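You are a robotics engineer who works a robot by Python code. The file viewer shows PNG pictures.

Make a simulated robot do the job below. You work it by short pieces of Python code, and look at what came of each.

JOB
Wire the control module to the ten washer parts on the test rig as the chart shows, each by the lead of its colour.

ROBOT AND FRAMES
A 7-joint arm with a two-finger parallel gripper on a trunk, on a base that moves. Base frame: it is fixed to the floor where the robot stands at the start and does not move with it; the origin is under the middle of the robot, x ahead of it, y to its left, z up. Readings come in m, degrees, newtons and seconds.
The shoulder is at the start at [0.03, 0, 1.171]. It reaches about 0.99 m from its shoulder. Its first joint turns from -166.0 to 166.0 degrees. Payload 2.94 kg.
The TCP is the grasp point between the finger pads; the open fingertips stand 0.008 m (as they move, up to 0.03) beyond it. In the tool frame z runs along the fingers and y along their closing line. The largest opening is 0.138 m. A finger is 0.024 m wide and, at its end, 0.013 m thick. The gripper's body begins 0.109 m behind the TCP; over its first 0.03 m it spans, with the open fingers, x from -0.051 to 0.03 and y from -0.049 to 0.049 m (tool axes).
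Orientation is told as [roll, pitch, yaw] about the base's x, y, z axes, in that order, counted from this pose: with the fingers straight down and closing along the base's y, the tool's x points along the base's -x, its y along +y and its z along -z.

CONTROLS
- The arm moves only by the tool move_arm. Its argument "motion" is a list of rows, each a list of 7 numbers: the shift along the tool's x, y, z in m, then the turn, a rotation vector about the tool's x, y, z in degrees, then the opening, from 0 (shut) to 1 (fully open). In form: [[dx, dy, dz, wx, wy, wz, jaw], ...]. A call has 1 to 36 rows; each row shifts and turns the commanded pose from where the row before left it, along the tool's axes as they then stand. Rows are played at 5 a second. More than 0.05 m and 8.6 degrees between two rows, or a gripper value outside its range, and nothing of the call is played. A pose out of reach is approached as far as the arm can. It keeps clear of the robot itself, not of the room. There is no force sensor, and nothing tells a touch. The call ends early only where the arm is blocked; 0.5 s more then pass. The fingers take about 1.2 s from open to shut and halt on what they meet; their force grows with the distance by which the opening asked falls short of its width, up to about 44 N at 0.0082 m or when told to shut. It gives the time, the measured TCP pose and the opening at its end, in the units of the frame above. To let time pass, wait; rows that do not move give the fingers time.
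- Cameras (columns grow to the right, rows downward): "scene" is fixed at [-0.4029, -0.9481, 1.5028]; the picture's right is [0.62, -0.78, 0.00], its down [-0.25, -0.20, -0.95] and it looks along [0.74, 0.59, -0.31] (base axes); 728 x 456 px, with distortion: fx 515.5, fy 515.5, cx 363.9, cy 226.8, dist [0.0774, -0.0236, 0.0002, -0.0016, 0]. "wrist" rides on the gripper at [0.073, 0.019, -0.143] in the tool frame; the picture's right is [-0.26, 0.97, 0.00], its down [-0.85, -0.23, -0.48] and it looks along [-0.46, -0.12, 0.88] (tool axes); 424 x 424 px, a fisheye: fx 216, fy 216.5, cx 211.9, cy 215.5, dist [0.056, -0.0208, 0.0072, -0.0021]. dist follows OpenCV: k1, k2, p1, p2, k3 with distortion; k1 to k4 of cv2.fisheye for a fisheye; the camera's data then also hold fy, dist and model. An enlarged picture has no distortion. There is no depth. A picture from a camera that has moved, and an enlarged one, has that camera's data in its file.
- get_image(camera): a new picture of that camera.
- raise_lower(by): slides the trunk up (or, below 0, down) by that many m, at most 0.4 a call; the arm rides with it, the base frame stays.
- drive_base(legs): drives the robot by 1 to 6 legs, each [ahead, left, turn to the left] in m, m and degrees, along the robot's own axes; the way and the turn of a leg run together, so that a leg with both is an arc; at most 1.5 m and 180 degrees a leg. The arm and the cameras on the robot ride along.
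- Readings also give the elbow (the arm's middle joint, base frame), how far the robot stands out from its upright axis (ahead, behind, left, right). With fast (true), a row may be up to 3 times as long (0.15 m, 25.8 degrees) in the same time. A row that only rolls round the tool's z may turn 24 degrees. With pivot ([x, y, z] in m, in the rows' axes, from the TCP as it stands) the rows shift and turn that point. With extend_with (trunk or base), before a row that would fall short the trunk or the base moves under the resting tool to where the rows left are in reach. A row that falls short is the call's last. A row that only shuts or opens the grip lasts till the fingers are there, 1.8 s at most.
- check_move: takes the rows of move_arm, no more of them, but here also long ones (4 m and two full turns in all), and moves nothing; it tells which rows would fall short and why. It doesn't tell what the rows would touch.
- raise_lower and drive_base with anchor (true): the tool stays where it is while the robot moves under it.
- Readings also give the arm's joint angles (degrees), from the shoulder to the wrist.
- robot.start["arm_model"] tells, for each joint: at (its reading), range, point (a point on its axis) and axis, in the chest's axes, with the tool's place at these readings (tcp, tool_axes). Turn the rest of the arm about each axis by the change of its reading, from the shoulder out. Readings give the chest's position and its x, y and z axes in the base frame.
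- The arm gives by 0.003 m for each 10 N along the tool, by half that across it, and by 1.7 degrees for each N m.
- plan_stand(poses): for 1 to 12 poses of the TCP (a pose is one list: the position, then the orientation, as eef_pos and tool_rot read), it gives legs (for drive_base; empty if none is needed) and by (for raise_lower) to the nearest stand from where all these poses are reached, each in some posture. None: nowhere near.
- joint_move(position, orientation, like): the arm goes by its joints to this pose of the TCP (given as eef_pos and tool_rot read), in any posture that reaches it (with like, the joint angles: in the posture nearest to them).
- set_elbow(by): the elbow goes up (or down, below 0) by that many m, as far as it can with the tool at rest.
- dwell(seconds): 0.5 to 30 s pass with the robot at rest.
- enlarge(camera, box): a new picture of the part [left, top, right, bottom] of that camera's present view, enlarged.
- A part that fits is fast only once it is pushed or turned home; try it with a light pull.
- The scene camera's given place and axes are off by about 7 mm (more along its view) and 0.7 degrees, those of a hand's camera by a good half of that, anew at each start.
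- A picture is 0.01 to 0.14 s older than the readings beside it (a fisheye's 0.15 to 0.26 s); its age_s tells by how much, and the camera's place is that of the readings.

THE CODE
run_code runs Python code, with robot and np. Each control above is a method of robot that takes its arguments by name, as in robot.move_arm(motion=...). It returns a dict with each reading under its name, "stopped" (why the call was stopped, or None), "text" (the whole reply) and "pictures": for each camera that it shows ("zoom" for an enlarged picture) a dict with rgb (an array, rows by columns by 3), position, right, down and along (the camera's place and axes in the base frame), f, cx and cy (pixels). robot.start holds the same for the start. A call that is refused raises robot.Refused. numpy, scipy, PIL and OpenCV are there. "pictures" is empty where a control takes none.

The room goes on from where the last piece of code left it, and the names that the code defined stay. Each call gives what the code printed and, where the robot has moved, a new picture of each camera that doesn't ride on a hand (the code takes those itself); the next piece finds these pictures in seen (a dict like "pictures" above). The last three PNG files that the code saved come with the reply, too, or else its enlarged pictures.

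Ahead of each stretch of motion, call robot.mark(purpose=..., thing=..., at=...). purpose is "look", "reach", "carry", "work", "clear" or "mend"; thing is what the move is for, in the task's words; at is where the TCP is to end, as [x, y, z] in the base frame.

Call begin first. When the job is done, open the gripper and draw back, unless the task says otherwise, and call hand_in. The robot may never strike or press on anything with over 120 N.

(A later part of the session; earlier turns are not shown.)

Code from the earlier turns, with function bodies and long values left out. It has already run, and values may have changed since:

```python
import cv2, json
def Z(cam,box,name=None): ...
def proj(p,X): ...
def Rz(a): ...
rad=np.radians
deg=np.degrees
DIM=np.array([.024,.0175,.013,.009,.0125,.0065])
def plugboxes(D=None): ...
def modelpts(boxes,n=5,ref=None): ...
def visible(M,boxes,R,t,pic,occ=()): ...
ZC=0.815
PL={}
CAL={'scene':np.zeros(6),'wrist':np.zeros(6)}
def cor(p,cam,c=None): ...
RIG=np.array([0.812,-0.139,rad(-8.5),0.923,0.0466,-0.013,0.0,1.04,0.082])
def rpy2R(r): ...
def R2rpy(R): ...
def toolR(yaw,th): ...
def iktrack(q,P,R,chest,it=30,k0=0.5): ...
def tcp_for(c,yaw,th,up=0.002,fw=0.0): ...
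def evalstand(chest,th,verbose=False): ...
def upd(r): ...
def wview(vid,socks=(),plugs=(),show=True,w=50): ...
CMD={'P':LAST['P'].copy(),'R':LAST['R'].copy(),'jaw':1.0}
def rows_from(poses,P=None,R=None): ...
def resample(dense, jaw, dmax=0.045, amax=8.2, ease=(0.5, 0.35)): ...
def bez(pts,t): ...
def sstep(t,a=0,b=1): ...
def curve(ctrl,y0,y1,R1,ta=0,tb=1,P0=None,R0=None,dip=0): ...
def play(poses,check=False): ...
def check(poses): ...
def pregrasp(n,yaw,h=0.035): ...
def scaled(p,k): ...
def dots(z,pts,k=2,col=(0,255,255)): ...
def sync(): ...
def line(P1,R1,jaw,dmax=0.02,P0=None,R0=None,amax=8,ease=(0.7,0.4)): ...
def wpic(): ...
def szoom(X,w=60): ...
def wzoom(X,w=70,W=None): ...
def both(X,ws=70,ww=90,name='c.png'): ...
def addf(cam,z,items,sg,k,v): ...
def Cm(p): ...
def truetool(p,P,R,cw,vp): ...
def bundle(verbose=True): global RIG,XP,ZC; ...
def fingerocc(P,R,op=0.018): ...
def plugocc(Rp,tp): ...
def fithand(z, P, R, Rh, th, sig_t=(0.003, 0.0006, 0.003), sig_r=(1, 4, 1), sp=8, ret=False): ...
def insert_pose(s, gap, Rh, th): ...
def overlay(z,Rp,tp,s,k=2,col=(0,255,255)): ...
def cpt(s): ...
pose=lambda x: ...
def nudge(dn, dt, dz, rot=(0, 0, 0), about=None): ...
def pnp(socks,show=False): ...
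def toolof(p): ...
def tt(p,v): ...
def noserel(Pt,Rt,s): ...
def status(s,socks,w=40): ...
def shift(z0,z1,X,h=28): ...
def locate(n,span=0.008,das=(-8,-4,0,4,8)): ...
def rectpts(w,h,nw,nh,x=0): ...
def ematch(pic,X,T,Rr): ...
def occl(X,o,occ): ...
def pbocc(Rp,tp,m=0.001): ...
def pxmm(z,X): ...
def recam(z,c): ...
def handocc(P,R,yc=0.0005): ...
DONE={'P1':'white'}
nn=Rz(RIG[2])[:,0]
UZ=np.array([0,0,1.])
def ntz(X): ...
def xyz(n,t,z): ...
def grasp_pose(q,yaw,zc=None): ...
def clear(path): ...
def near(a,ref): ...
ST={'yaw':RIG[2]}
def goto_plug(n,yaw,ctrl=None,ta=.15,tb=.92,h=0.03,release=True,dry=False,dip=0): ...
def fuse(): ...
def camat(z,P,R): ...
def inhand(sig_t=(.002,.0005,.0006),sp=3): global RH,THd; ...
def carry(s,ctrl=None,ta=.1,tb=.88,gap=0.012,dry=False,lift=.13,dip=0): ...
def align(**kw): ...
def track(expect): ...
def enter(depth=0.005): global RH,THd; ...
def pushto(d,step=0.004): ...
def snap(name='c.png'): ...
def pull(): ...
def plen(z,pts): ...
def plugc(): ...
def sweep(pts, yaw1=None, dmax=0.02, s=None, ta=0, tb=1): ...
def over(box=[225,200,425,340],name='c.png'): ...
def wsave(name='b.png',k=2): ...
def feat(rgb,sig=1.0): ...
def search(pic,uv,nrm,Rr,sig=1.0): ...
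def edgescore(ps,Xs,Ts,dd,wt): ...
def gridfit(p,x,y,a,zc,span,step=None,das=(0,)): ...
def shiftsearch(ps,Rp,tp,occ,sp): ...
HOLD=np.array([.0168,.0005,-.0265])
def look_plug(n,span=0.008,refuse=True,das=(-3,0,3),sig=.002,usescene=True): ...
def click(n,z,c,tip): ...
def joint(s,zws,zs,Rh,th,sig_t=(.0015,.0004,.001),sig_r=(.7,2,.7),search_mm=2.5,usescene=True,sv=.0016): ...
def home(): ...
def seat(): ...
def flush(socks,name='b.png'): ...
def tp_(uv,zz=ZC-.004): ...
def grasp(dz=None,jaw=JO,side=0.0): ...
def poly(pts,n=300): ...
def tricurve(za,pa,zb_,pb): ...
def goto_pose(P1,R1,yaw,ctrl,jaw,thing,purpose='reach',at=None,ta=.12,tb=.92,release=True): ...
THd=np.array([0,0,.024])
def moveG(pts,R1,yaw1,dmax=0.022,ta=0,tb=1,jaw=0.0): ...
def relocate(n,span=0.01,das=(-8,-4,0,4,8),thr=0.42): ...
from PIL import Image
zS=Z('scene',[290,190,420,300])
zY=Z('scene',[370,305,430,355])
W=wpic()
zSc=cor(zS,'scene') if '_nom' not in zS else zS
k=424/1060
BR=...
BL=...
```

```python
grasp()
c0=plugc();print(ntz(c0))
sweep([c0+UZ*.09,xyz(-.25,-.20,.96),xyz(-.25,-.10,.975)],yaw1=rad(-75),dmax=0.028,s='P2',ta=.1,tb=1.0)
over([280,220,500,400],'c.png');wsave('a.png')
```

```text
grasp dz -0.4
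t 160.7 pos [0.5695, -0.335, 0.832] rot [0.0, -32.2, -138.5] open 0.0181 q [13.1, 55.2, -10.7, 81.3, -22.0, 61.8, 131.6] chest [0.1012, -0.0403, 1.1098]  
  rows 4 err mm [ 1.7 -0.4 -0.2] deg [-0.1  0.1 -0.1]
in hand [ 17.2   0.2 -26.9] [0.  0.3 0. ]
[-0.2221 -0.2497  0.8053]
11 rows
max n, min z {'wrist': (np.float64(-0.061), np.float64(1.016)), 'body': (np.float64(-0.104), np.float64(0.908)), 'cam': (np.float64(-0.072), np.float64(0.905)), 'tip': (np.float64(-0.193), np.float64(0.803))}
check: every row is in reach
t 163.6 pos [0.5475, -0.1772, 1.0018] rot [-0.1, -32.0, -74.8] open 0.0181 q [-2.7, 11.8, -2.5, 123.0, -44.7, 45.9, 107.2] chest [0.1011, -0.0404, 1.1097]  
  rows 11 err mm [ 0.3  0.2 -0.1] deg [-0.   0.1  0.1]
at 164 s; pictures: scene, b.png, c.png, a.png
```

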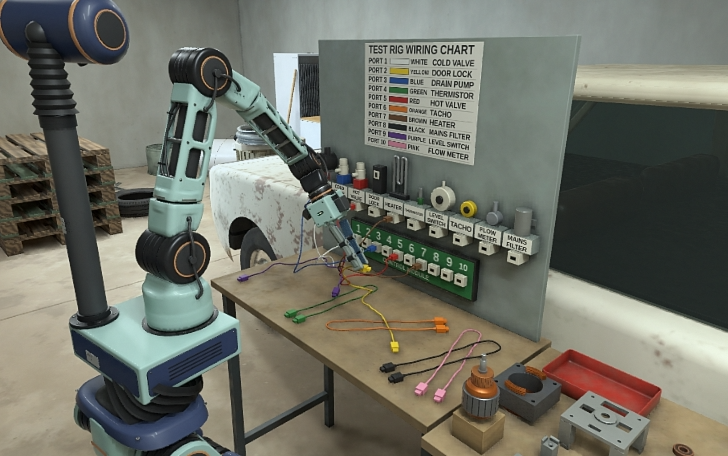

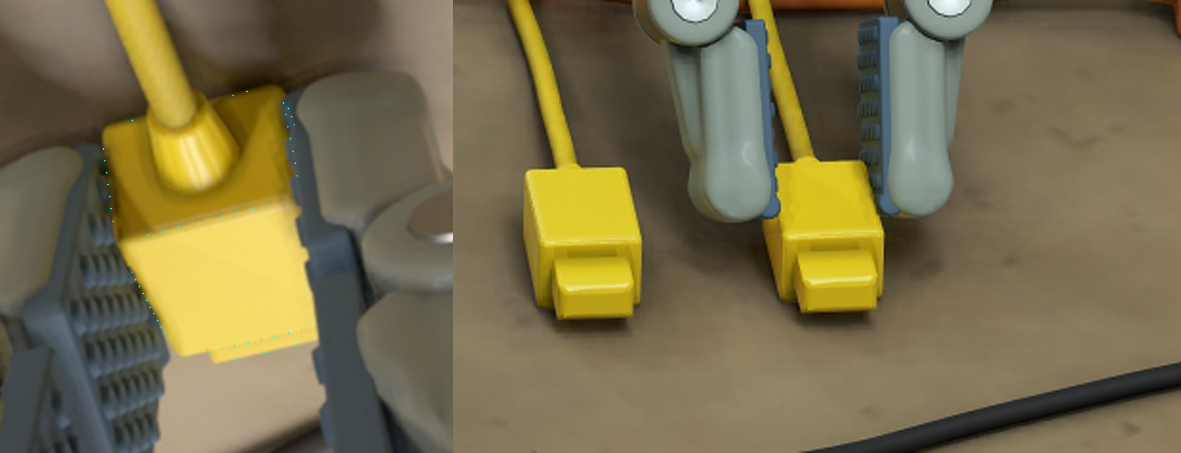

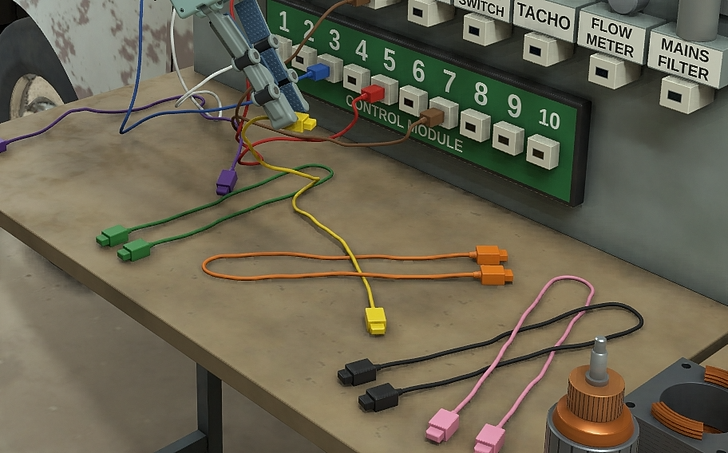

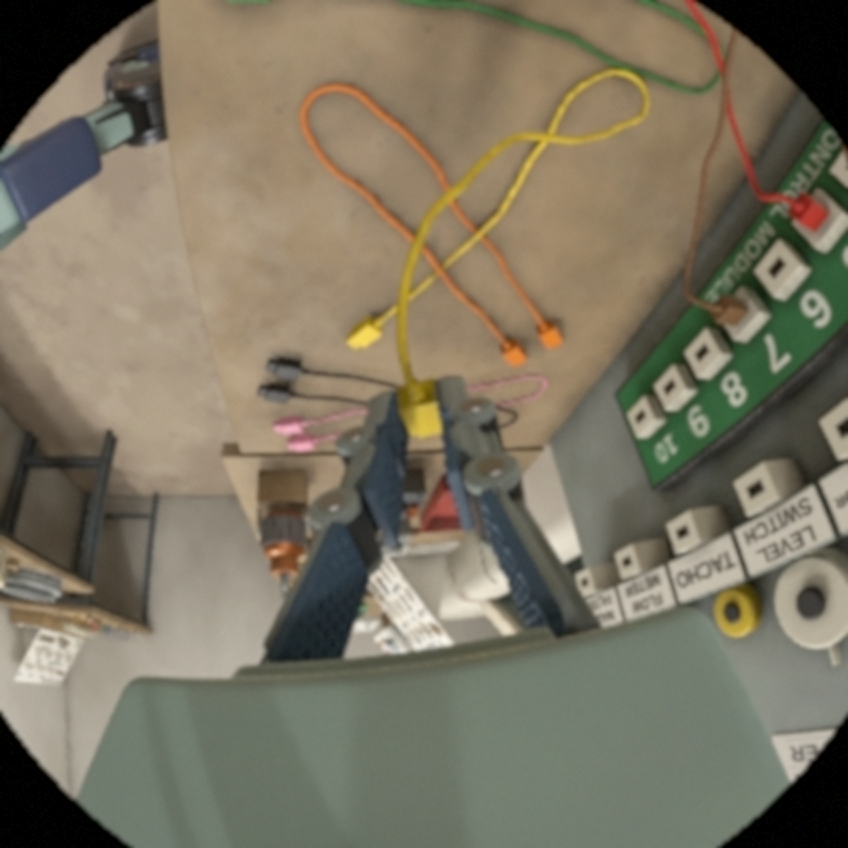

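```python
def tcp(n,t,z): return xyz(n-.017,t,z+.027)
def dens(X,k=8): X=np.array(X);return np.vstack([np.linspace(a,b,k,endpoint=False) for a,b in zip(X[:-1],X[1:])]+[X[-1:]])
def handpts():
    o=[]
    for z,hy,x0,x1 in[(.03,.022,-.012,.012),(.01,.024,-.012,.012),(-.01,.028,-.012,.012),(-.03,.033,-.014,.014),(-.06,.037,-.014,.014),(-.09,.04,-.014,.014),(-.11,.045,-.051,.03),(-.14,.045,-.051,.03),(-.17,.04,-.04,.04)]:
        o+=[[x,y,z] for x in np.linspace(x0,x1,3) for y in np.linspace(-hy,hy,7)]
    o+=[[.073+a,.019+b,-.143+c] for a in(-.015,.02) for b in(-.018,.018) for c in(-.03,.01)]
    return np.array(o)
HP=handpts()
def gaps(path,legs):
    for P,R,_ in path:
        H=np.vstack([HP,THd+np.array([[-.02,0,.012],[0,0,0]])])@R.T+P
        print(np.round(ntz(P+R@THd),3),{k:int(1e3*np.linalg.norm(H[:,None]-dens(v)[None],axis=2).min()) for k,v in legs.items()})
REDU=[xyz(*q) for q in[(-.046,.21,1.025),(-.07,.208,1.015),(-.083,.203,.993),(-.09,.185,.96),(-.094,.161,.905),(-.11,.15,.86)]]
legs={'red':REDU,'brown':BR,'blue':BL[:5]}
ctrl=[tcp(-.25,.08,.985),tcp(-.22,.16,.99),tcp(-.08,.12,.99),tcp(-.05,.135,.96),tcp(-.058,.168,.91)]
path=carry('P2',ctrl=ctrl,ta=-.3,tb=.55,dry=True);gaps(path,legs)
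```

```text
15 rows -75 -> -9
max n, min z {'wrist': (np.float64(-0.135), np.float64(1.101)), 'body': (np.float64(-0.054), np.float64(0.994)), 'cam': (np.float64(-0.174), np.float64(0.99)), 'tip': (np.float64(-0.014), np.float64(0.889))}
check: every row is in reach
[-0.245 -0.082  0.976] {'red': 268, 'brown': 181, 'blue': 253}
[-0.245 -0.052  0.978] {'red': 246, 'brown': 162, 'blue': 233}
[-0.243 -0.022  0.979] {'red': 225, 'brown': 145, 'blue': 213}
[-0.239  0.008  0.981] {'red': 204, 'brown': 129, 'blue': 195}
[-0.231  0.038  0.983] {'red': 180, 'brown': 115, 'blue': 176}
[-0.218  0.065  0.984] {'red': 153, 'brown': 98, 'blue': 157}
[-0.198  0.089  0.984] {'red': 124, 'brown': 77, 'blue': 137}
[-0.173  0.108  0.983] {'red': 95, 'brown': 59, 'blue': 116}
[-0.146  0.121  0.979] {'red': 67, 'brown': 49, 'blue': 99}
[-0.118  0.131  0.973] {'red': 42, 'brown': 39, 'blue': 84}
[-0.092  0.139  0.962] {'red': 23, 'brown': 32, 'blue': 68}
[-0.068  0.147  0.946] {'red': 12, 'brown': 42, 'blue': 49}
[-0.051  0.158  0.925] {'red': 3, 'brown': 48, 'blue': 27}
[-0.041  0.166  0.909] {'red': 3, 'brown': 49, 'blue': 22}
[-0.032  0.168  0.904] {'red': 5, 'brown': 53, 'blue': 24}
at 164 s; pictures: scene
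```

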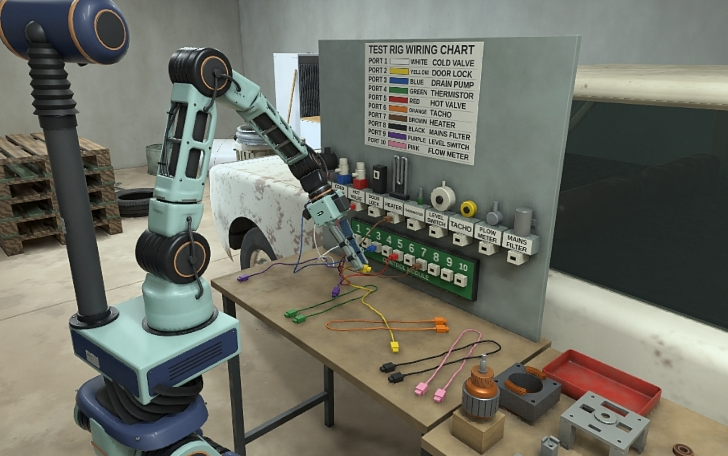

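```python
J=carry('P2',ctrl=ctrl,ta=0,tb=.55)
over([240,190,480,380],'b.png')
```

```text
16 rows -75 -> -9
max n, min z {'wrist': (np.float64(-0.135), np.float64(1.101)), 'body': (np.float64(-0.054), np.float64(0.994)), 'cam': (np.float64(-0.174), np.float64(0.99)), 'tip': (np.float64(-0.014), np.float64(0.889))}
check: every row is in reach
t 167.3 pos [0.7927, 0.0387, 0.9303] rot [0.2, -32.4, -9.5] open 0.0185 q [-2.6, 38.4, 11.7, 95.1, -49.0, 23.1, 61.0] chest [0.1012, -0.0404, 1.1101]  
  rows 16 err mm [ 0.1  0.9 -0.8] deg [ 0.2 -0.1 -0.1]
  scene shift mm [1.75 1.25]
P2 nose mm [-11.82   0.33  -0.88] ang [ 0.4 -0.8 -0.4] | v [ 0.6  0.5 -1.8] [-0.22 -0.02  0.08] | hand [ 1.3 -0.1 -1.5] [ 0.2 -0.5 -0.1] n [('s', 20), ('s', 49), ('s', 7), ('p', 37), ('q', 28)]
  true-cmd [-1.3  0.6  0.2] in hand [ 18.5   0.1 -28.4]
at 167 s; pictures: scene, c.png, b.png
```

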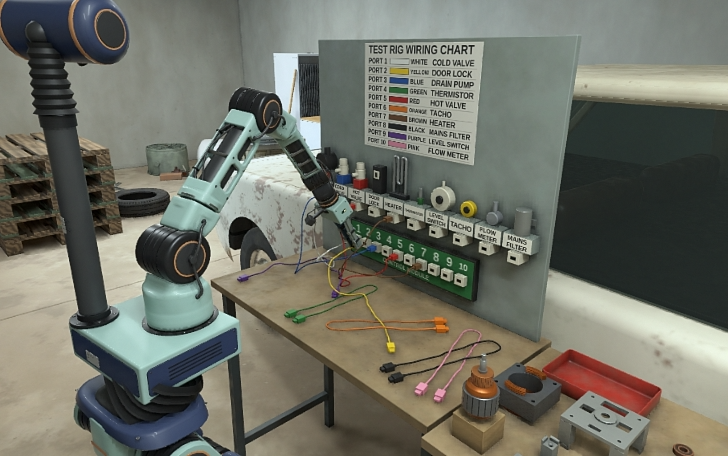

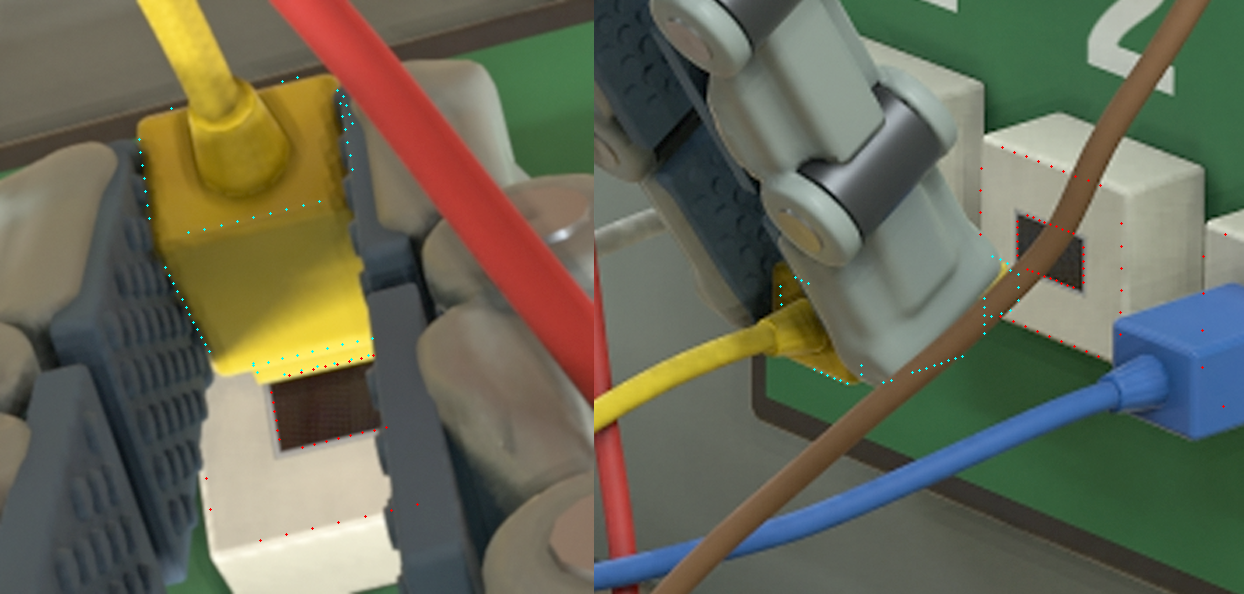

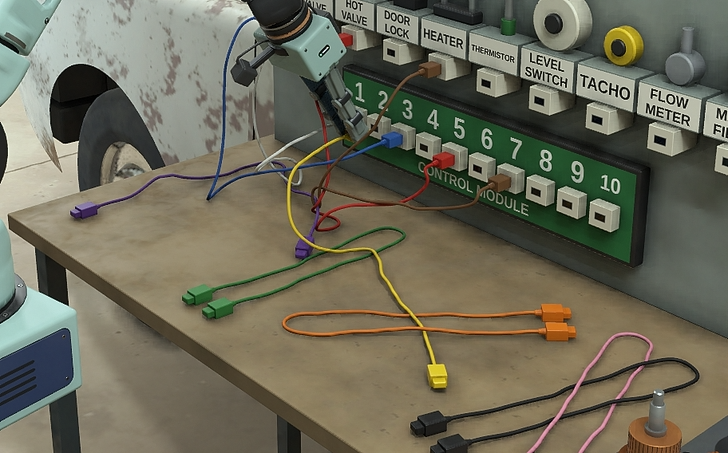

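```python
J=align(sig_t=(.0003,.0003,.0002),sig_r=(.5,.6,.5))
```

```text
  scene shift mm [1.75 1.25]
P2 nose mm [-12.3    0.29  -0.64] ang [ 0.5 -0.6 -0.8] | v [ 0.7 -0.2 -0.8] [-0.4  -0.08  0.09] | hand [-0.1  0.1 -0.5] [ 0.3 -0.1 -0.5] n [('s', 18), ('s', 50), ('s', 7), ('p', 37), ('q', 24)]
  true-cmd [-0.5  0.5 -0.5] in hand [ 17.1   0.3 -27.4]
at 167 s; pictures: c.png
```

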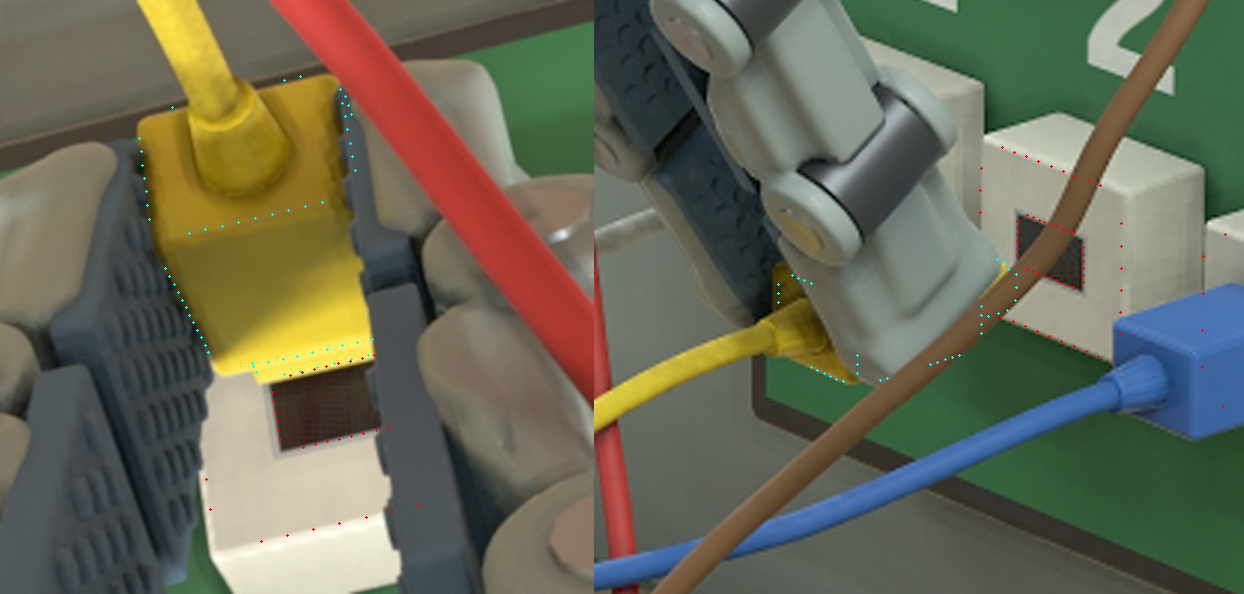

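```python
J=align(sig_t=(.0003,.0003,.0002),sig_r=(.5,.6,.5),usescene=False,search_mm=0.3)
zws,zs=ST['pics'];J1=J
c=cor(zws[0],'wrist',CAL['wrist']+J['v']);zc=recam(zws[0],c);Rp=J['R']@J['Rh'];tp=J['P']+J['R']@J['th']
def wire(z,Rp,tp,k,crop):
    im=cv2.resize(z['rgb'],None,fx=k,fy=k,interpolation=cv2.INTER_CUBIC);im=(255*(im/255.)**.7).astype(np.uint8)
    M=modelpts(plugboxes(),8);v,_=visible(M,plugboxes(),Rp,tp,z,[])
    for u in proj(z,M[0][v]@Rp.T+tp): cv2.circle(im,tuple(np.round((u+.5)*k-.5).astype(int)),1,(0,0,255),-1)
    u=(proj(z,tp)[0]*k).astype(int);return im[max(u[1]-crop,0):max(u[1]-crop,0)+2*crop,u[0]-crop:u[0]+crop]
a=wire(zc,Rp,tp,2.5,330);b=wire(zs,Rp,tp,2.5,330);Image.fromarray(np.hstack([a,b])).save('b.png')
```

```text
P2 nose mm [-13.66   0.67   0.8 ] ang [ 0.3 -0.8 -0.5] | v [ 0.5  1.  -2.3] [-0.09 -0.01  0.08] | hand [-0.1  0.2 -0.1] [ 0.1 -0.5 -0.2] n [('s', 19), ('s', 49), ('s', 7), ('p', 36)]
  true-cmd [-1.7  0.6  0.5] in hand [ 17.    0.4 -27. ]
at 167 s; pictures: c.png, b.png
```

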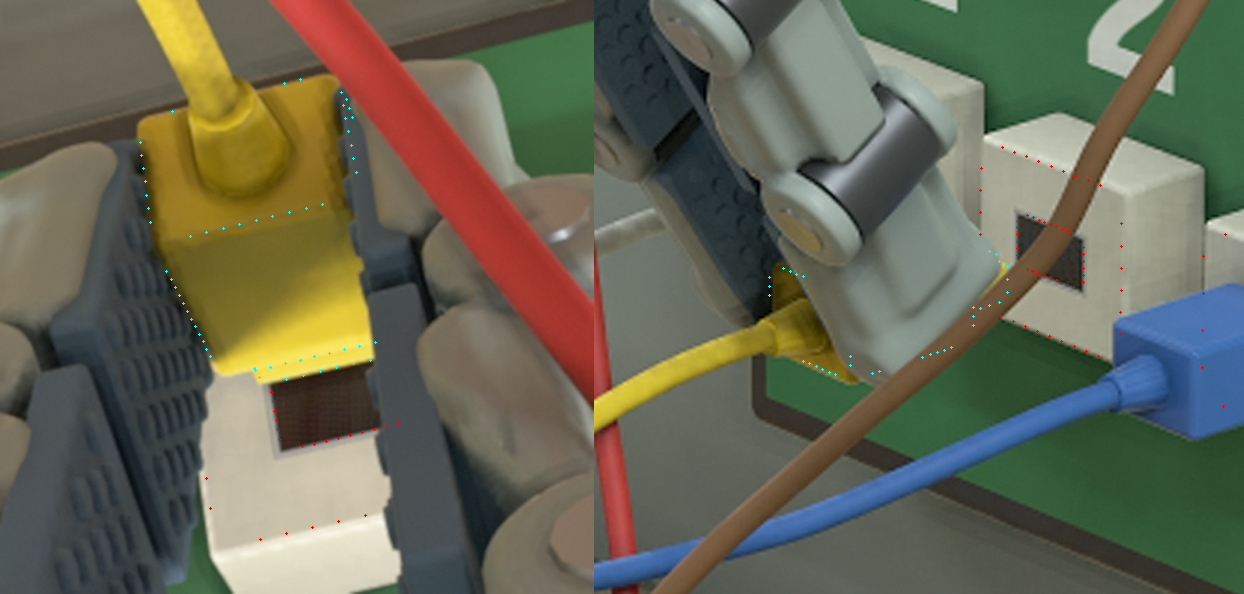

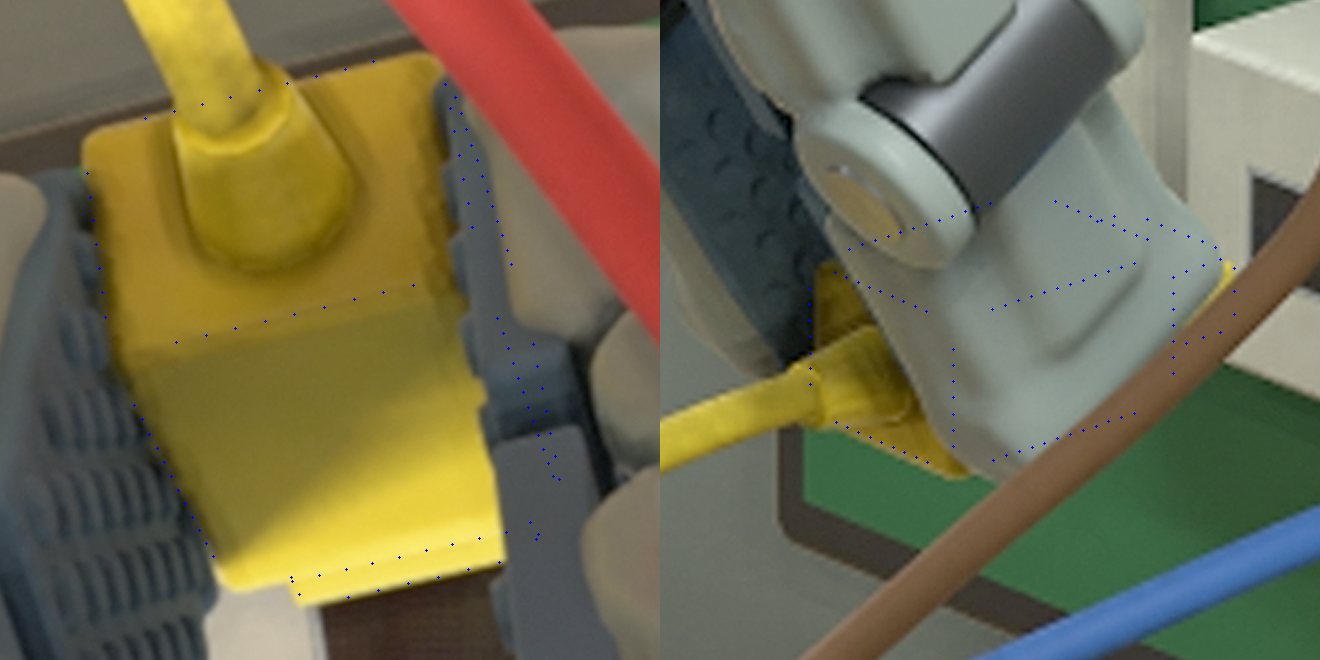

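```python
J['e']=np.array([-.0131,.0005,.0003]);J['P']=J['P']+nn*.0005-UZ*.0005
print(seat())
relocate('yellow1',0.02,(-20,-15,-10,-5,0,5,10,15,20));over([240,190,480,380],'c.png')
```

```text
t 168.6 pos [0.8086, 0.0357, 0.9308] rot [-0.2, -31.5, -8.8] open 0.0185 q [-0.4, 40.9, 14.3, 90.4, -46.9, 26.0, 56.3] chest [0.1009, -0.0403, 1.11]  
  rows 5 err mm [-1.9  1.4 -0.3] deg [0.1 0.4 0. ]
  depth 3.4 mm, height 1.0 mm (match 0.99), commanded 5.0
t 169.3 pos [0.8142, 0.0344, 0.9311] rot [-0.2, -31.3, -8.7] open 0.0177 q [0.3, 42.0, 15.2, 88.4, -46.1, 27.1, 54.7] chest [0.1004, -0.0411, 1.1116]  
  rows 3 err mm [-6.2  1.8  0. ] deg [0.2 0.6 0.1]
  depth 9.5 mm, height 1.2 mm (match 0.98), commanded 15.0
t 170.0 pos [0.8139, 0.0343, 0.9306] rot [-0.2, -32.1, -8.8] open 0.0177 q [-0.6, 41.2, 13.8, 89.9, -47.1, 25.4, 56.3] chest [0.1027, -0.0409, 1.1117]  
  rows 2 err mm [ 2.4  0.2 -0.5] deg [ 0.  -0.2  0. ]
  depth 9.9 mm, height 0.4 mm (match 0.99), commanded 6.0
  holds
True
yellow1 moved mm [-7.   6.4] deg 1.9 score 0.63
at 170 s; pictures: scene, b.png, c.png
```

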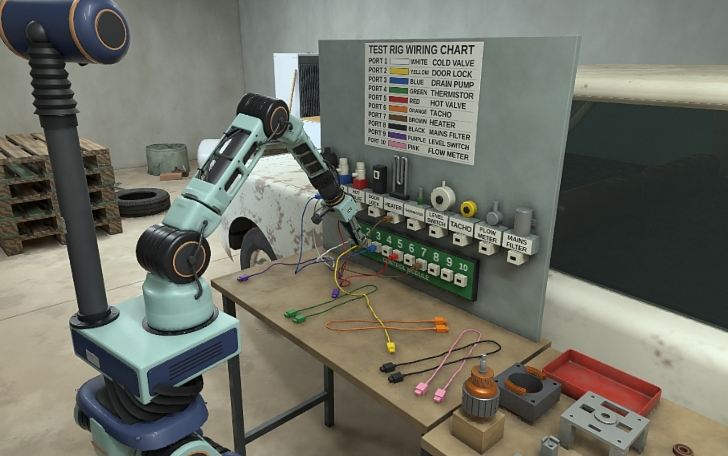

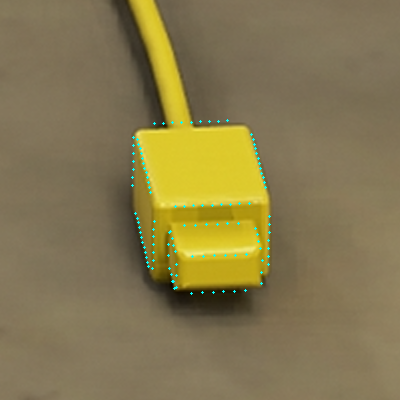

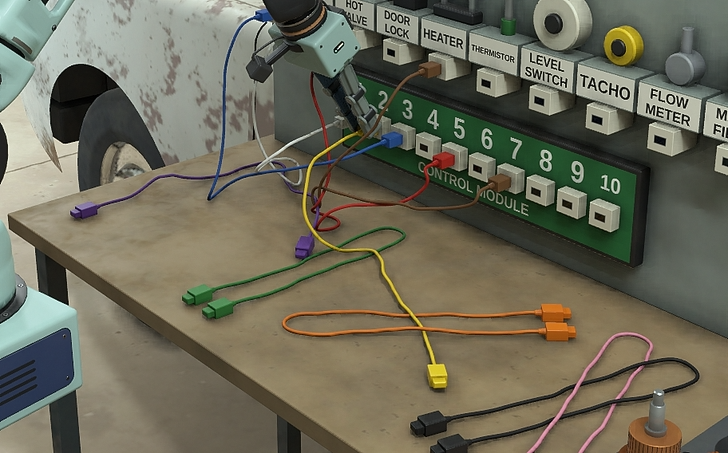

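```python
Pg,_=grasp_pose(PL['yellow1'],PL['yellow1'][2])
ctrl=[tcp(-.075,.12,.99),tcp(-.20,.12,1.02),tcp(-.27,-.05,1.0),Pg+UZ*.12]
path=goto_plug('yellow1',near(PL['yellow1'][2],rad(-138)),ctrl=ctrl,ta=.2,dry=True);gaps(path[:12],legs)
```

```text
24 rows
max n, min z {'wrist': (np.float64(-0.101), np.float64(1.033)), 'body': (np.float64(-0.034), np.float64(0.926)), 'cam': (np.float64(-0.112), np.float64(0.923)), 'tip': (np.float64(0.005), np.float64(0.821))}
check: every row is in reach
[-0.013  0.167  0.904] {'red': 2, 'brown': 64, 'blue': 25}
[-0.018  0.167  0.911] {'red': 6, 'brown': 66, 'blue': 25}
[-0.025  0.167  0.923] {'red': 3, 'brown': 67, 'blue': 28}
[-0.039  0.156  0.939] {'red': 7, 'brown': 60, 'blue': 35}
[-0.064  0.142  0.958] {'red': 21, 'brown': 47, 'blue': 57}
[-0.091  0.127  0.972] {'red': 38, 'brown': 31, 'blue': 75}
[-0.111  0.113  0.98 ] {'red': 58, 'brown': 33, 'blue': 90}
[-0.13   0.097  0.986] {'red': 80, 'brown': 34, 'blue': 103}
[-0.149  0.079  0.989] {'red': 104, 'brown': 35, 'blue': 116}
[-0.167  0.058  0.991] {'red': 127, 'brown': 54, 'blue': 131}
[-0.184  0.036  0.991] {'red': 151, 'brown': 71, 'blue': 148}
[-0.199  0.013  0.988] {'red': 176, 'brown': 91, 'blue': 167}
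at 170 s; pictures: scene
```

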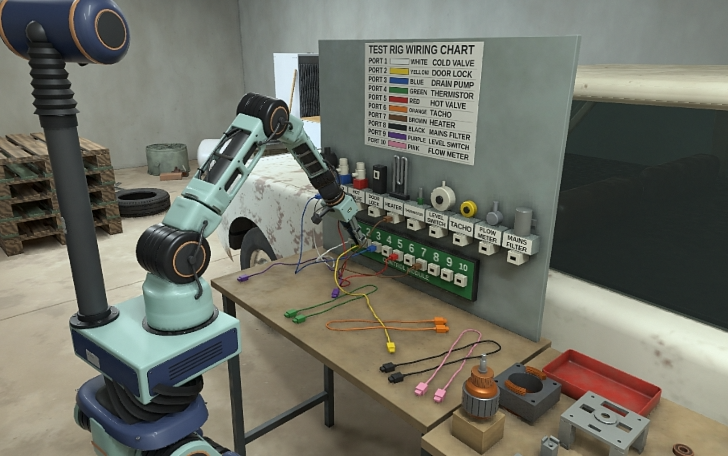

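```python
goto_plug('yellow1',near(PL['yellow1'][2],rad(-138)),ctrl=ctrl,ta=.2)
look_plug('yellow1');flush(['P2'],'b.png')
```

```text
24 rows
max n, min z {'wrist': (np.float64(-0.101), np.float64(1.033)), 'body': (np.float64(-0.034), np.float64(0.926)), 'cam': (np.float64(-0.112), np.float64(0.923)), 'tip': (np.float64(0.005), np.float64(0.821))}
check: every row is in reach
t 171.3 pos [0.8002, 0.0363, 0.9496] rot [-0.2, -32.1, -8.8] open 0.0307 q [-0.4, 37.7, 14.4, 92.8, -46.1, 26.0, 56.2] chest [0.1016, -0.0389, 1.1104]  
  rows 3 err mm [ 0.1  0.3 -0.1] deg [ 0.  -0.2  0. ]
t 176.0 pos [0.5378, -0.291, 0.8614] rot [0.3, -32.1, -136.8] open 0.0307 q [10.1, 46.0, -8.6, 94.3, -25.3, 59.1, 136.4] chest [0.1016, -0.0402, 1.1105]  
  rows 21 err mm [-0.   0.  -1.2] deg [-0.3 -0.1 -0.1]
fuse: cmd [-0.1  0.1  0.8] read [-0.1  0.1 -0.4] pic [ 0.1 -0.2 -0.3]
yellow1 wrist - scene mm [0.9 0.1] deg -1.0 score 0.57
  free-height fit: offset mm [-1.1  0.4  1.6] yaw -137.4
P2 yellow n offset mm [-0.25 -0.   -0.04]
at 176 s; pictures: scene, c.png, b.png
```

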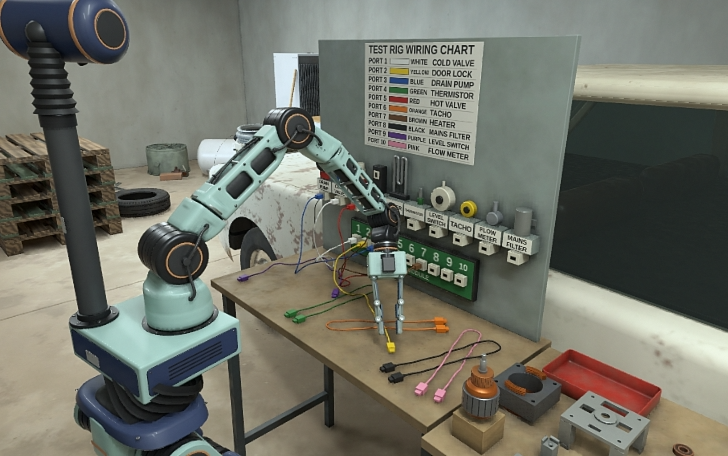

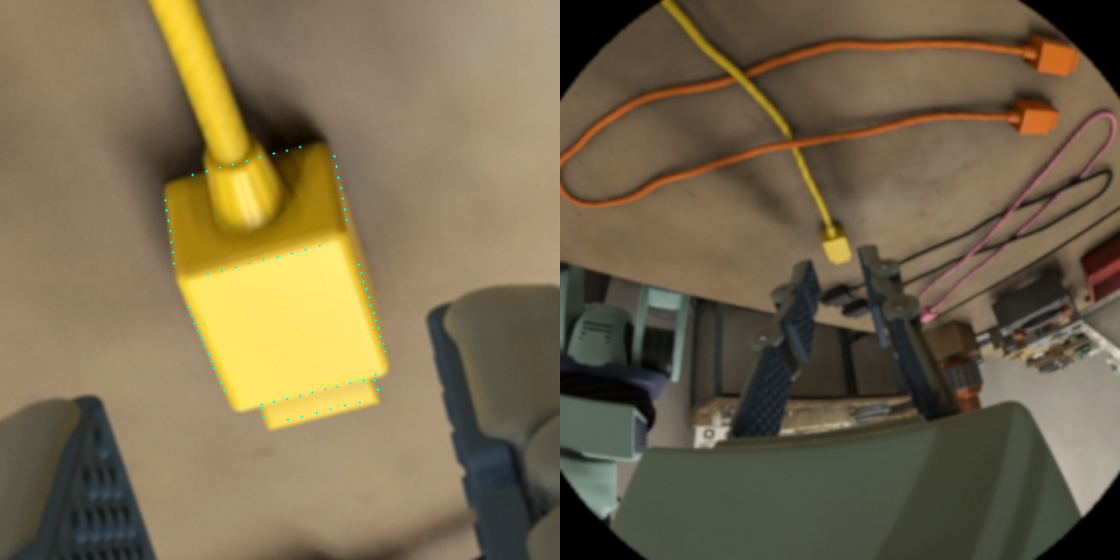

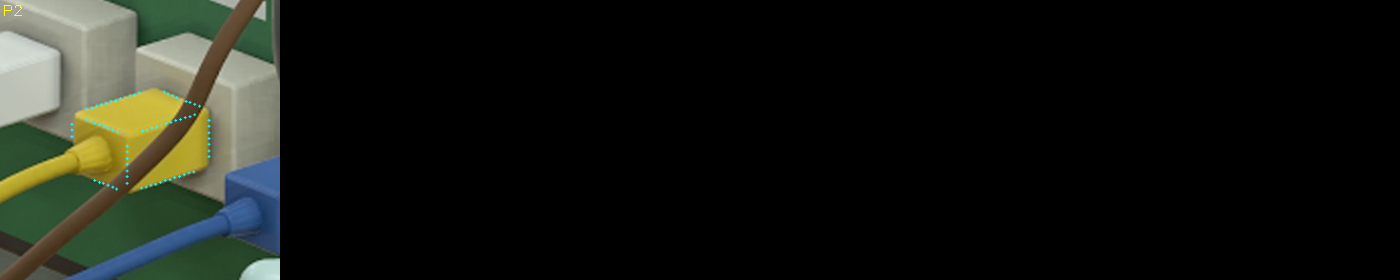

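```python
zY=Z('scene',[366,312,402,352]);zW=Z('wrist',[100,30,220,150])
Image.fromarray(np.hstack([cv2.resize(zY['rgb'],(1100,685),interpolation=cv2.INTER_CUBIC)[:,200:900],cv2.resize(zW['rgb'],(685,685),interpolation=cv2.INTER_CUBIC)])).save('b.png')
# top view of the table
def topview(name,n0=-.43,n1=.03,t0=-.55,t1=.47,k=1400,z=.801):
    im=np.zeros((int((n1-n0)*k),int((t1-t0)*k),3),np.uint8);jj,ii=np.mgrid[:im.shape[0],:im.shape[1]]
    X=(np.stack([n1-jj/k,t1-ii/k,np.full(jj.shape,z)],-1).reshape(-1,3))@Rz(RIG[2]).T+np.r_[RIG[:2],0]
    for box in([200,230,380,350],[290,250,470,370],[340,300,520,420]):
        p=cor(Z('scene',box),'scene');u=proj(p,X).reshape(*jj.shape,2).astype(np.float32);w=cv2.remap(p['rgb'],u[...,0],u[...,1],cv2.INTER_LINEAR)
        m=(u[...,0]>1)&(u[...,1]>1)&(u[...,0]<p['rgb'].shape[1]-2)&(u[...,1]<p['rgb'].shape[0]-2);im[m]=w[m]
    for t in np.arange(-.5,.45,.1): cv2.putText(im,'%.1f'%t,(int((t1-t)*k)-15,14),0,.5,(255,255,0));cv2.line(im,(int((t1-t)*k),16),(int((t1-t)*k),26),(255,255,0))
    for n in np.arange(-.4,.01,.1): cv2.putText(im,'%.1f'%n,(0,int((n1-n)*k)+5),0,.5,(255,255,0))
    Image.fromarray(im).save(name)
topview('c.png')
```

```text
at 176 s; pictures: b.png, c.png
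```

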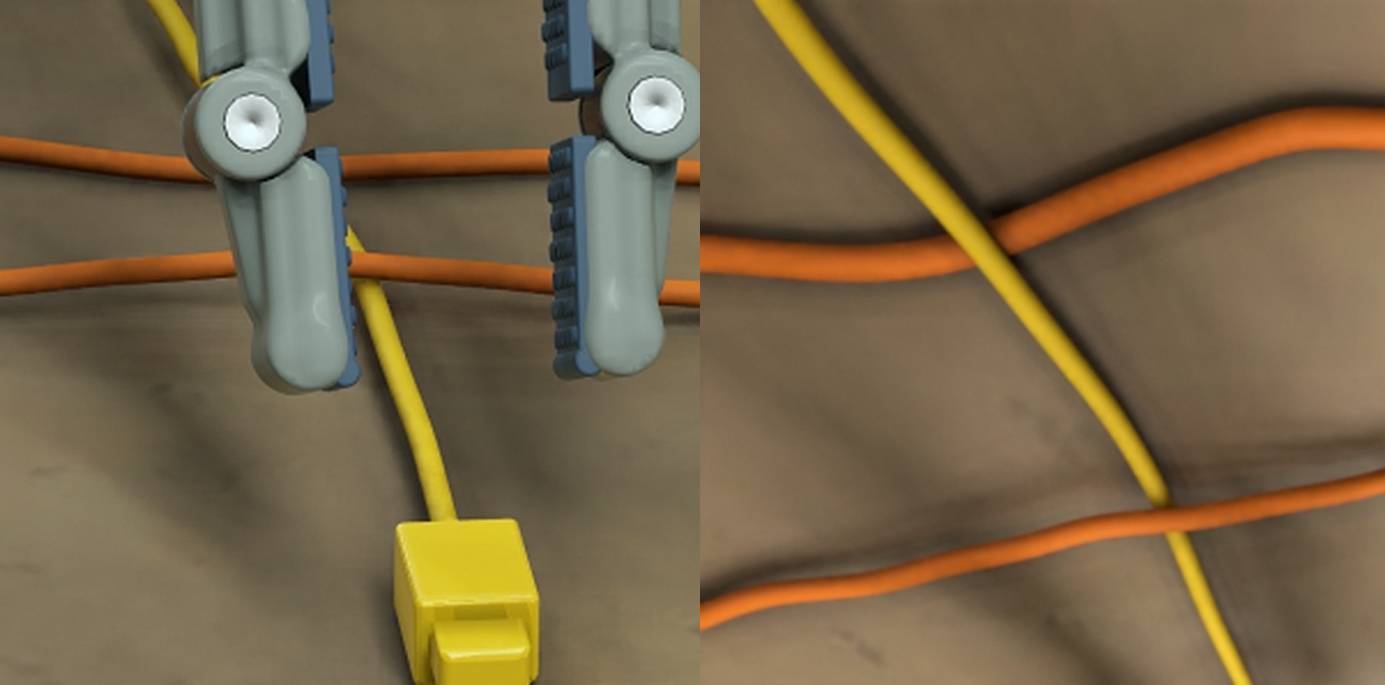

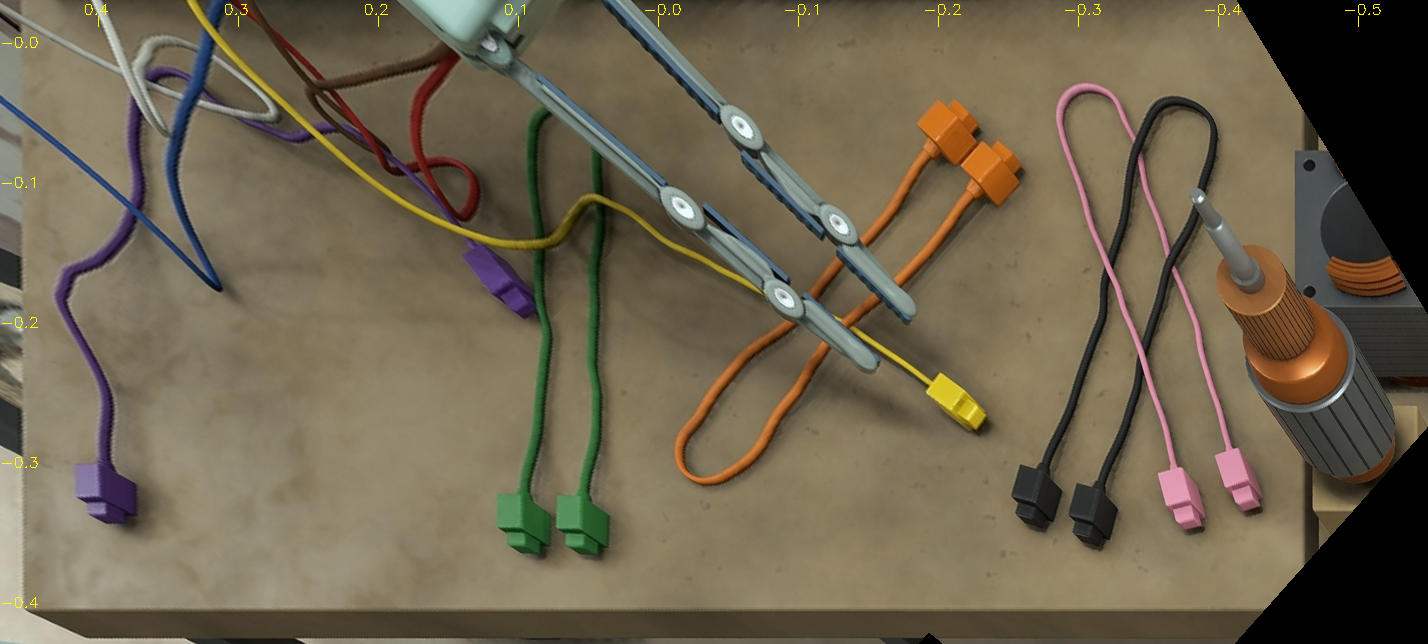

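```python
grasp()
c0=plugc();print(ntz(c0))
sweep([c0+UZ*.05,xyz(-.30,-.19,.90),xyz(-.30,-.08,.95)],yaw1=rad(-80),dmax=0.025,s='U4',ta=.15,tb=1.0)
over([260,220,480,390],'c.png');wsave('a.png')
```

```text
grasp dz 0.9
t 177.6 pos [0.5332, -0.2967, 0.8347] rot [-0.2, -32.0, -136.9] open 0.018 q [10.9, 49.1, -9.1, 94.0, -25.0, 56.6, 136.7] chest [0.1016, -0.0402, 1.1105]  
  rows 4 err mm [0.6 0.1 1.2] deg [0.1 0.1 0.4]
in hand [ 16.4   0.7 -26.4] [-0.1 -2.4 -0. ]
[-0.262  -0.2179  0.8071]
11 rows
max n, min z {'wrist': (np.float64(-0.104), np.float64(1.016)), 'body': (np.float64(-0.146), np.float64(0.909)), 'cam': (np.float64(-0.116), np.float64(0.905)), 'tip': (np.float64(-0.235), np.float64(0.803))}
check: every row is in reach
t 180.3 pos [0.5017, -0.1495, 0.9777] rot [0.1, -31.9, -79.9] open 0.018 q [-7.7, 10.5, -2.6, 130.4, -46.1, 46.2, 119.8] chest [0.1017, -0.0403, 1.1105]  
  rows 11 err mm [-0.5  0.6  1.3] deg [ 0.1 -0.1  0.2]
at 180 s; pictures: scene, b.png, c.png, a.png
```

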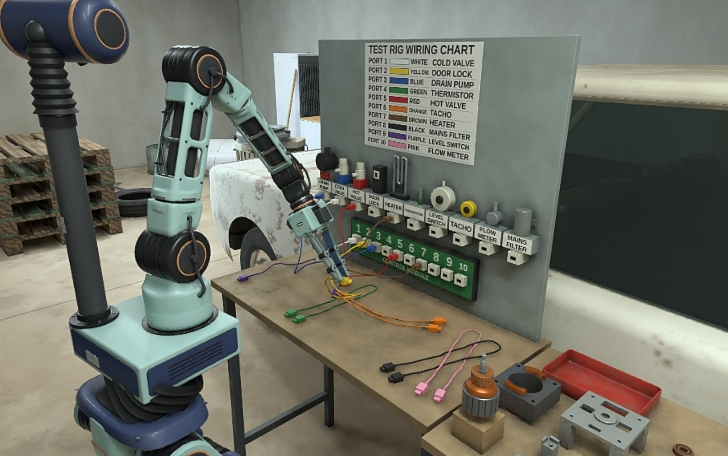

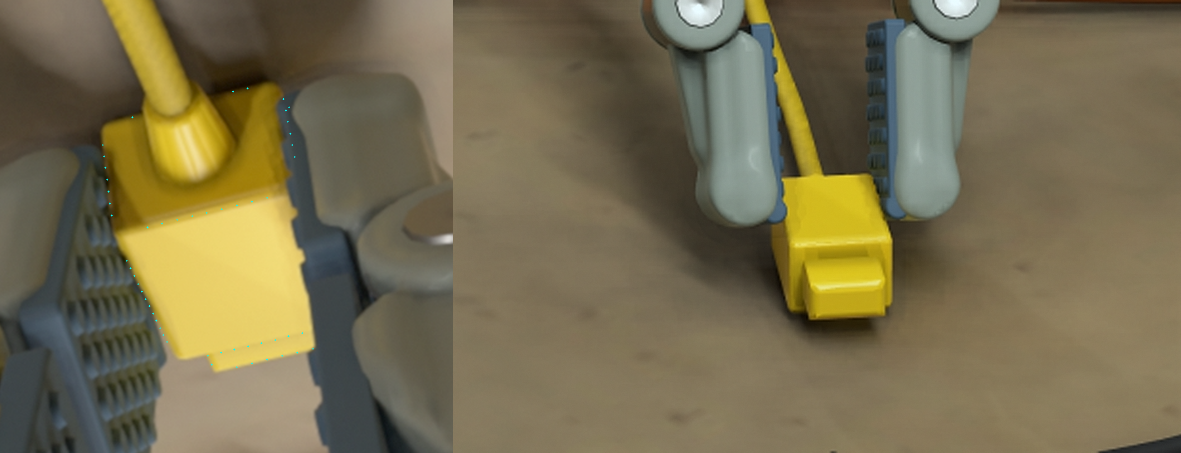

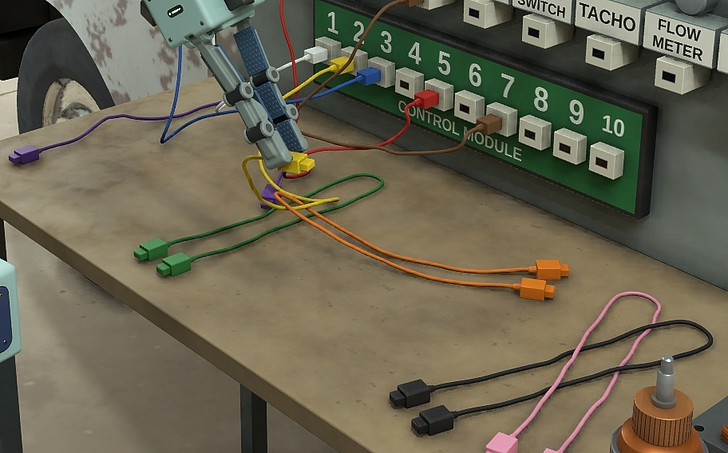

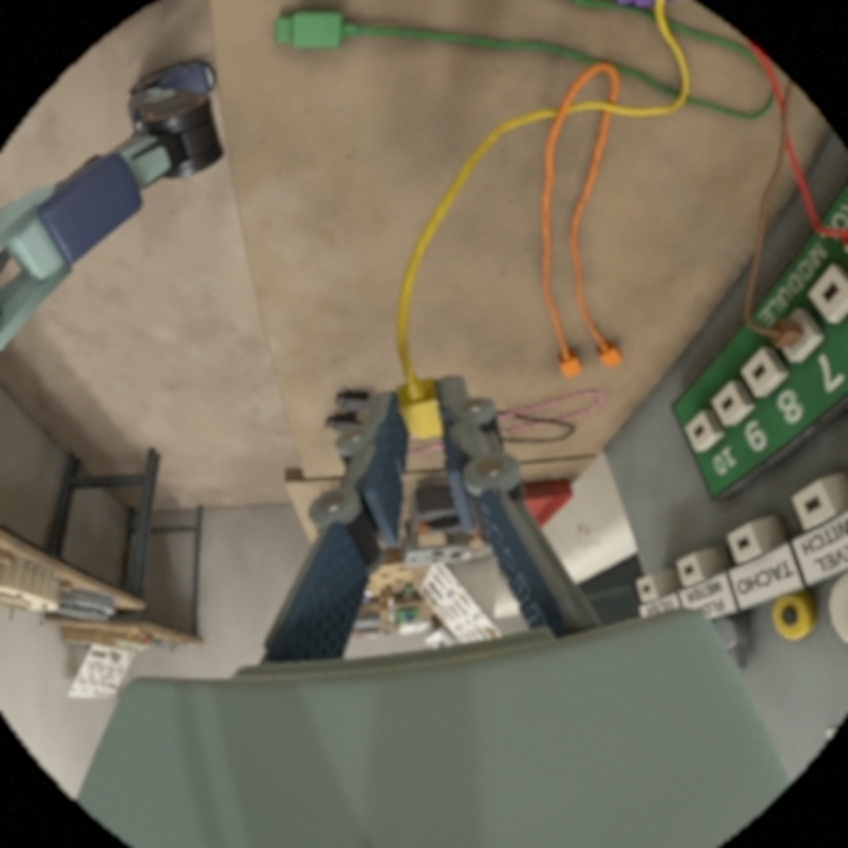

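```python
inhand();inhand()
ctrl=[tcp(-.30,.04,1.0),tcp(-.24,.126,1.04),tcp(-.11,.126,1.03)]
J=carry('U4',ctrl=ctrl,ta=0,tb=.7)
over([260,190,480,380],'b.png')
```

```text
in hand [ 16.7   0.7 -26.6] [ 0.  -2.7 -0.6]
in hand [ 16.7   0.7 -26.6] [ 0.  -2.7 -0.6]
15 rows -80 -> -9
max n, min z {'wrist': (np.float64(-0.131), np.float64(1.153)), 'body': (np.float64(-0.055), np.float64(1.045)), 'cam': (np.float64(-0.178), np.float64(1.042)), 'tip': (np.float64(-0.023), np.float64(0.94))}
check: every row is in reach
t 183.8 pos [0.7769, -0.0029, 1.0531] rot [0.3, -29.4, -8.9] open 0.018 q [2.0, 26.5, 11.0, 90.8, -20.9, 36.1, 29.5] chest [0.1016, -0.0402, 1.1105]  
  rows 15 err mm [-0.5  0.   1.6] deg [ 0.3 -0.1 -0. ]
  scene shift mm [1.   1.25]
U4 nose mm [-12.76  -1.18   0.62] ang [ 0.8 -0.3 -0.1] | v [-0.2 -1.6 -1.5] [-0.11  0.07  0.14] | hand [ 0.7 -0.2 -1. ] [ 0.5 -0.2 -0. ] n [('s', 20), ('s', 30), ('s', 17), ('p', 35), ('q', 26)]
  true-cmd [-1.5 -1.1  1.5] in hand [ 17.5   0.5 -27.6]
at 184 s; pictures: scene, c.png, b.png
```

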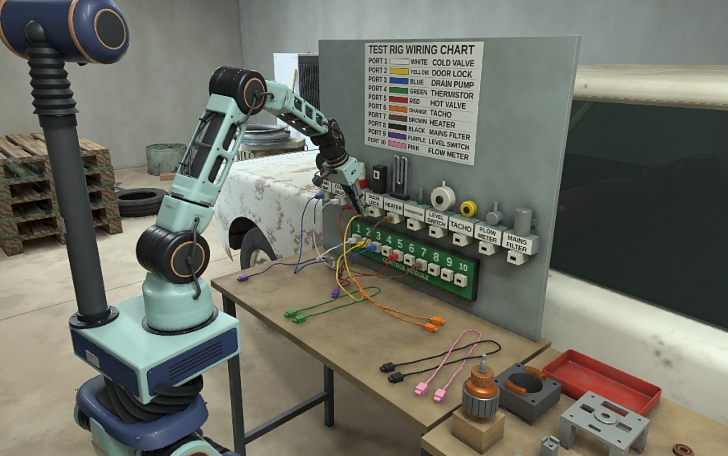

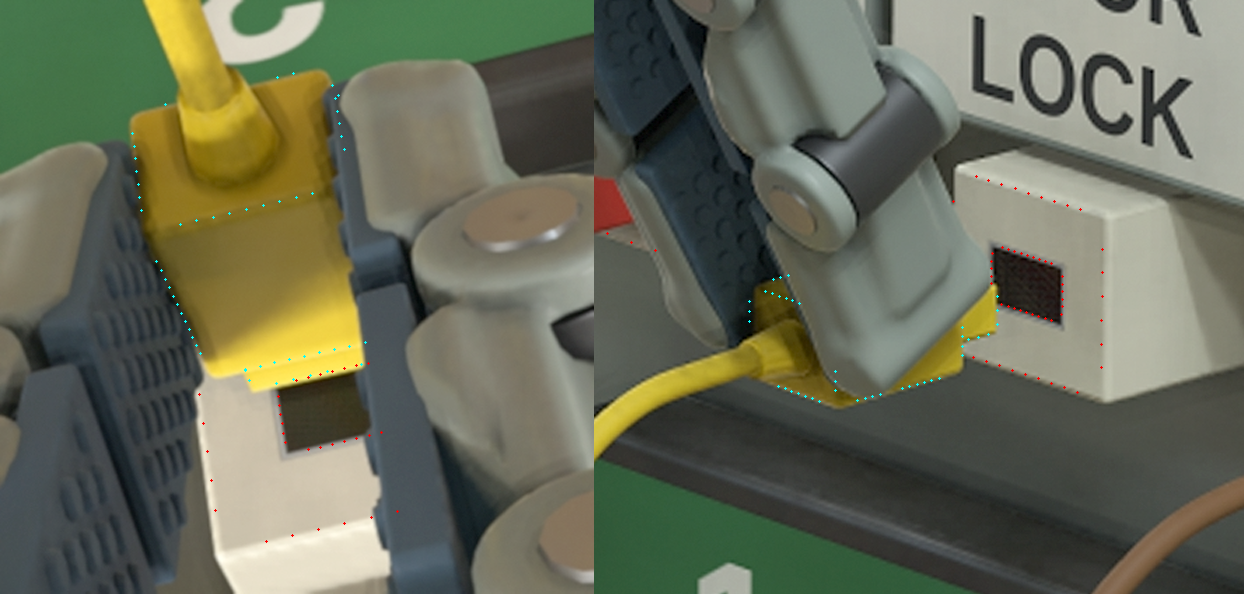

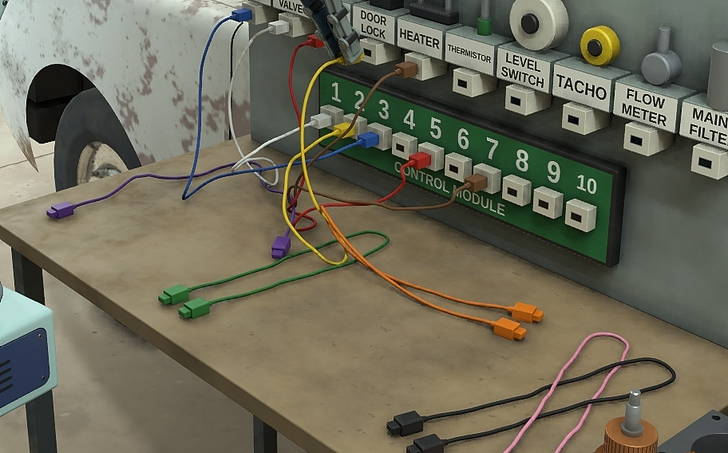

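```python
J0=J
Ja=align(usescene=False,sig_t=(.0004,.0003,.0003),sig_r=(.5,1.5,.5),search_mm=0.3)
J=align(sig_t=(.0008,.0003,.0004),sig_r=(.5,2.5,.5),search_mm=0.3)
```

```text
U4 nose mm [-13.77  -0.97   1.92] ang [ 0.3 -0.  -0.1] | v [-0.2 -0.8 -1.8] [0.06 0.07 0.13] | hand [-0.1 -0.   0. ] [-0.1 -0.1 -0.1] n [('s', 20), ('s', 30), ('s', 18), ('p', 33)]
  true-cmd [-1.6 -1.1  1.9] in hand [ 16.6   0.7 -26.6]
  scene shift mm [1.   1.25]
U4 nose mm [-12.39  -1.23   0.79] ang [ 0.7 -0.9 -0.3] | v [ 0.2 -1.7 -0.9] [-0.16 -0.03  0.15] | hand [ 0.6 -0.2 -0.7] [ 0.5 -0.8 -0.1] n [('s', 20), ('s', 30), ('s', 17), ('p', 35), ('q', 22)]
  true-cmd [-1.  -1.1  1.2] in hand [ 17.3   0.6 -27.3]
at 184 s; pictures: c.png
```

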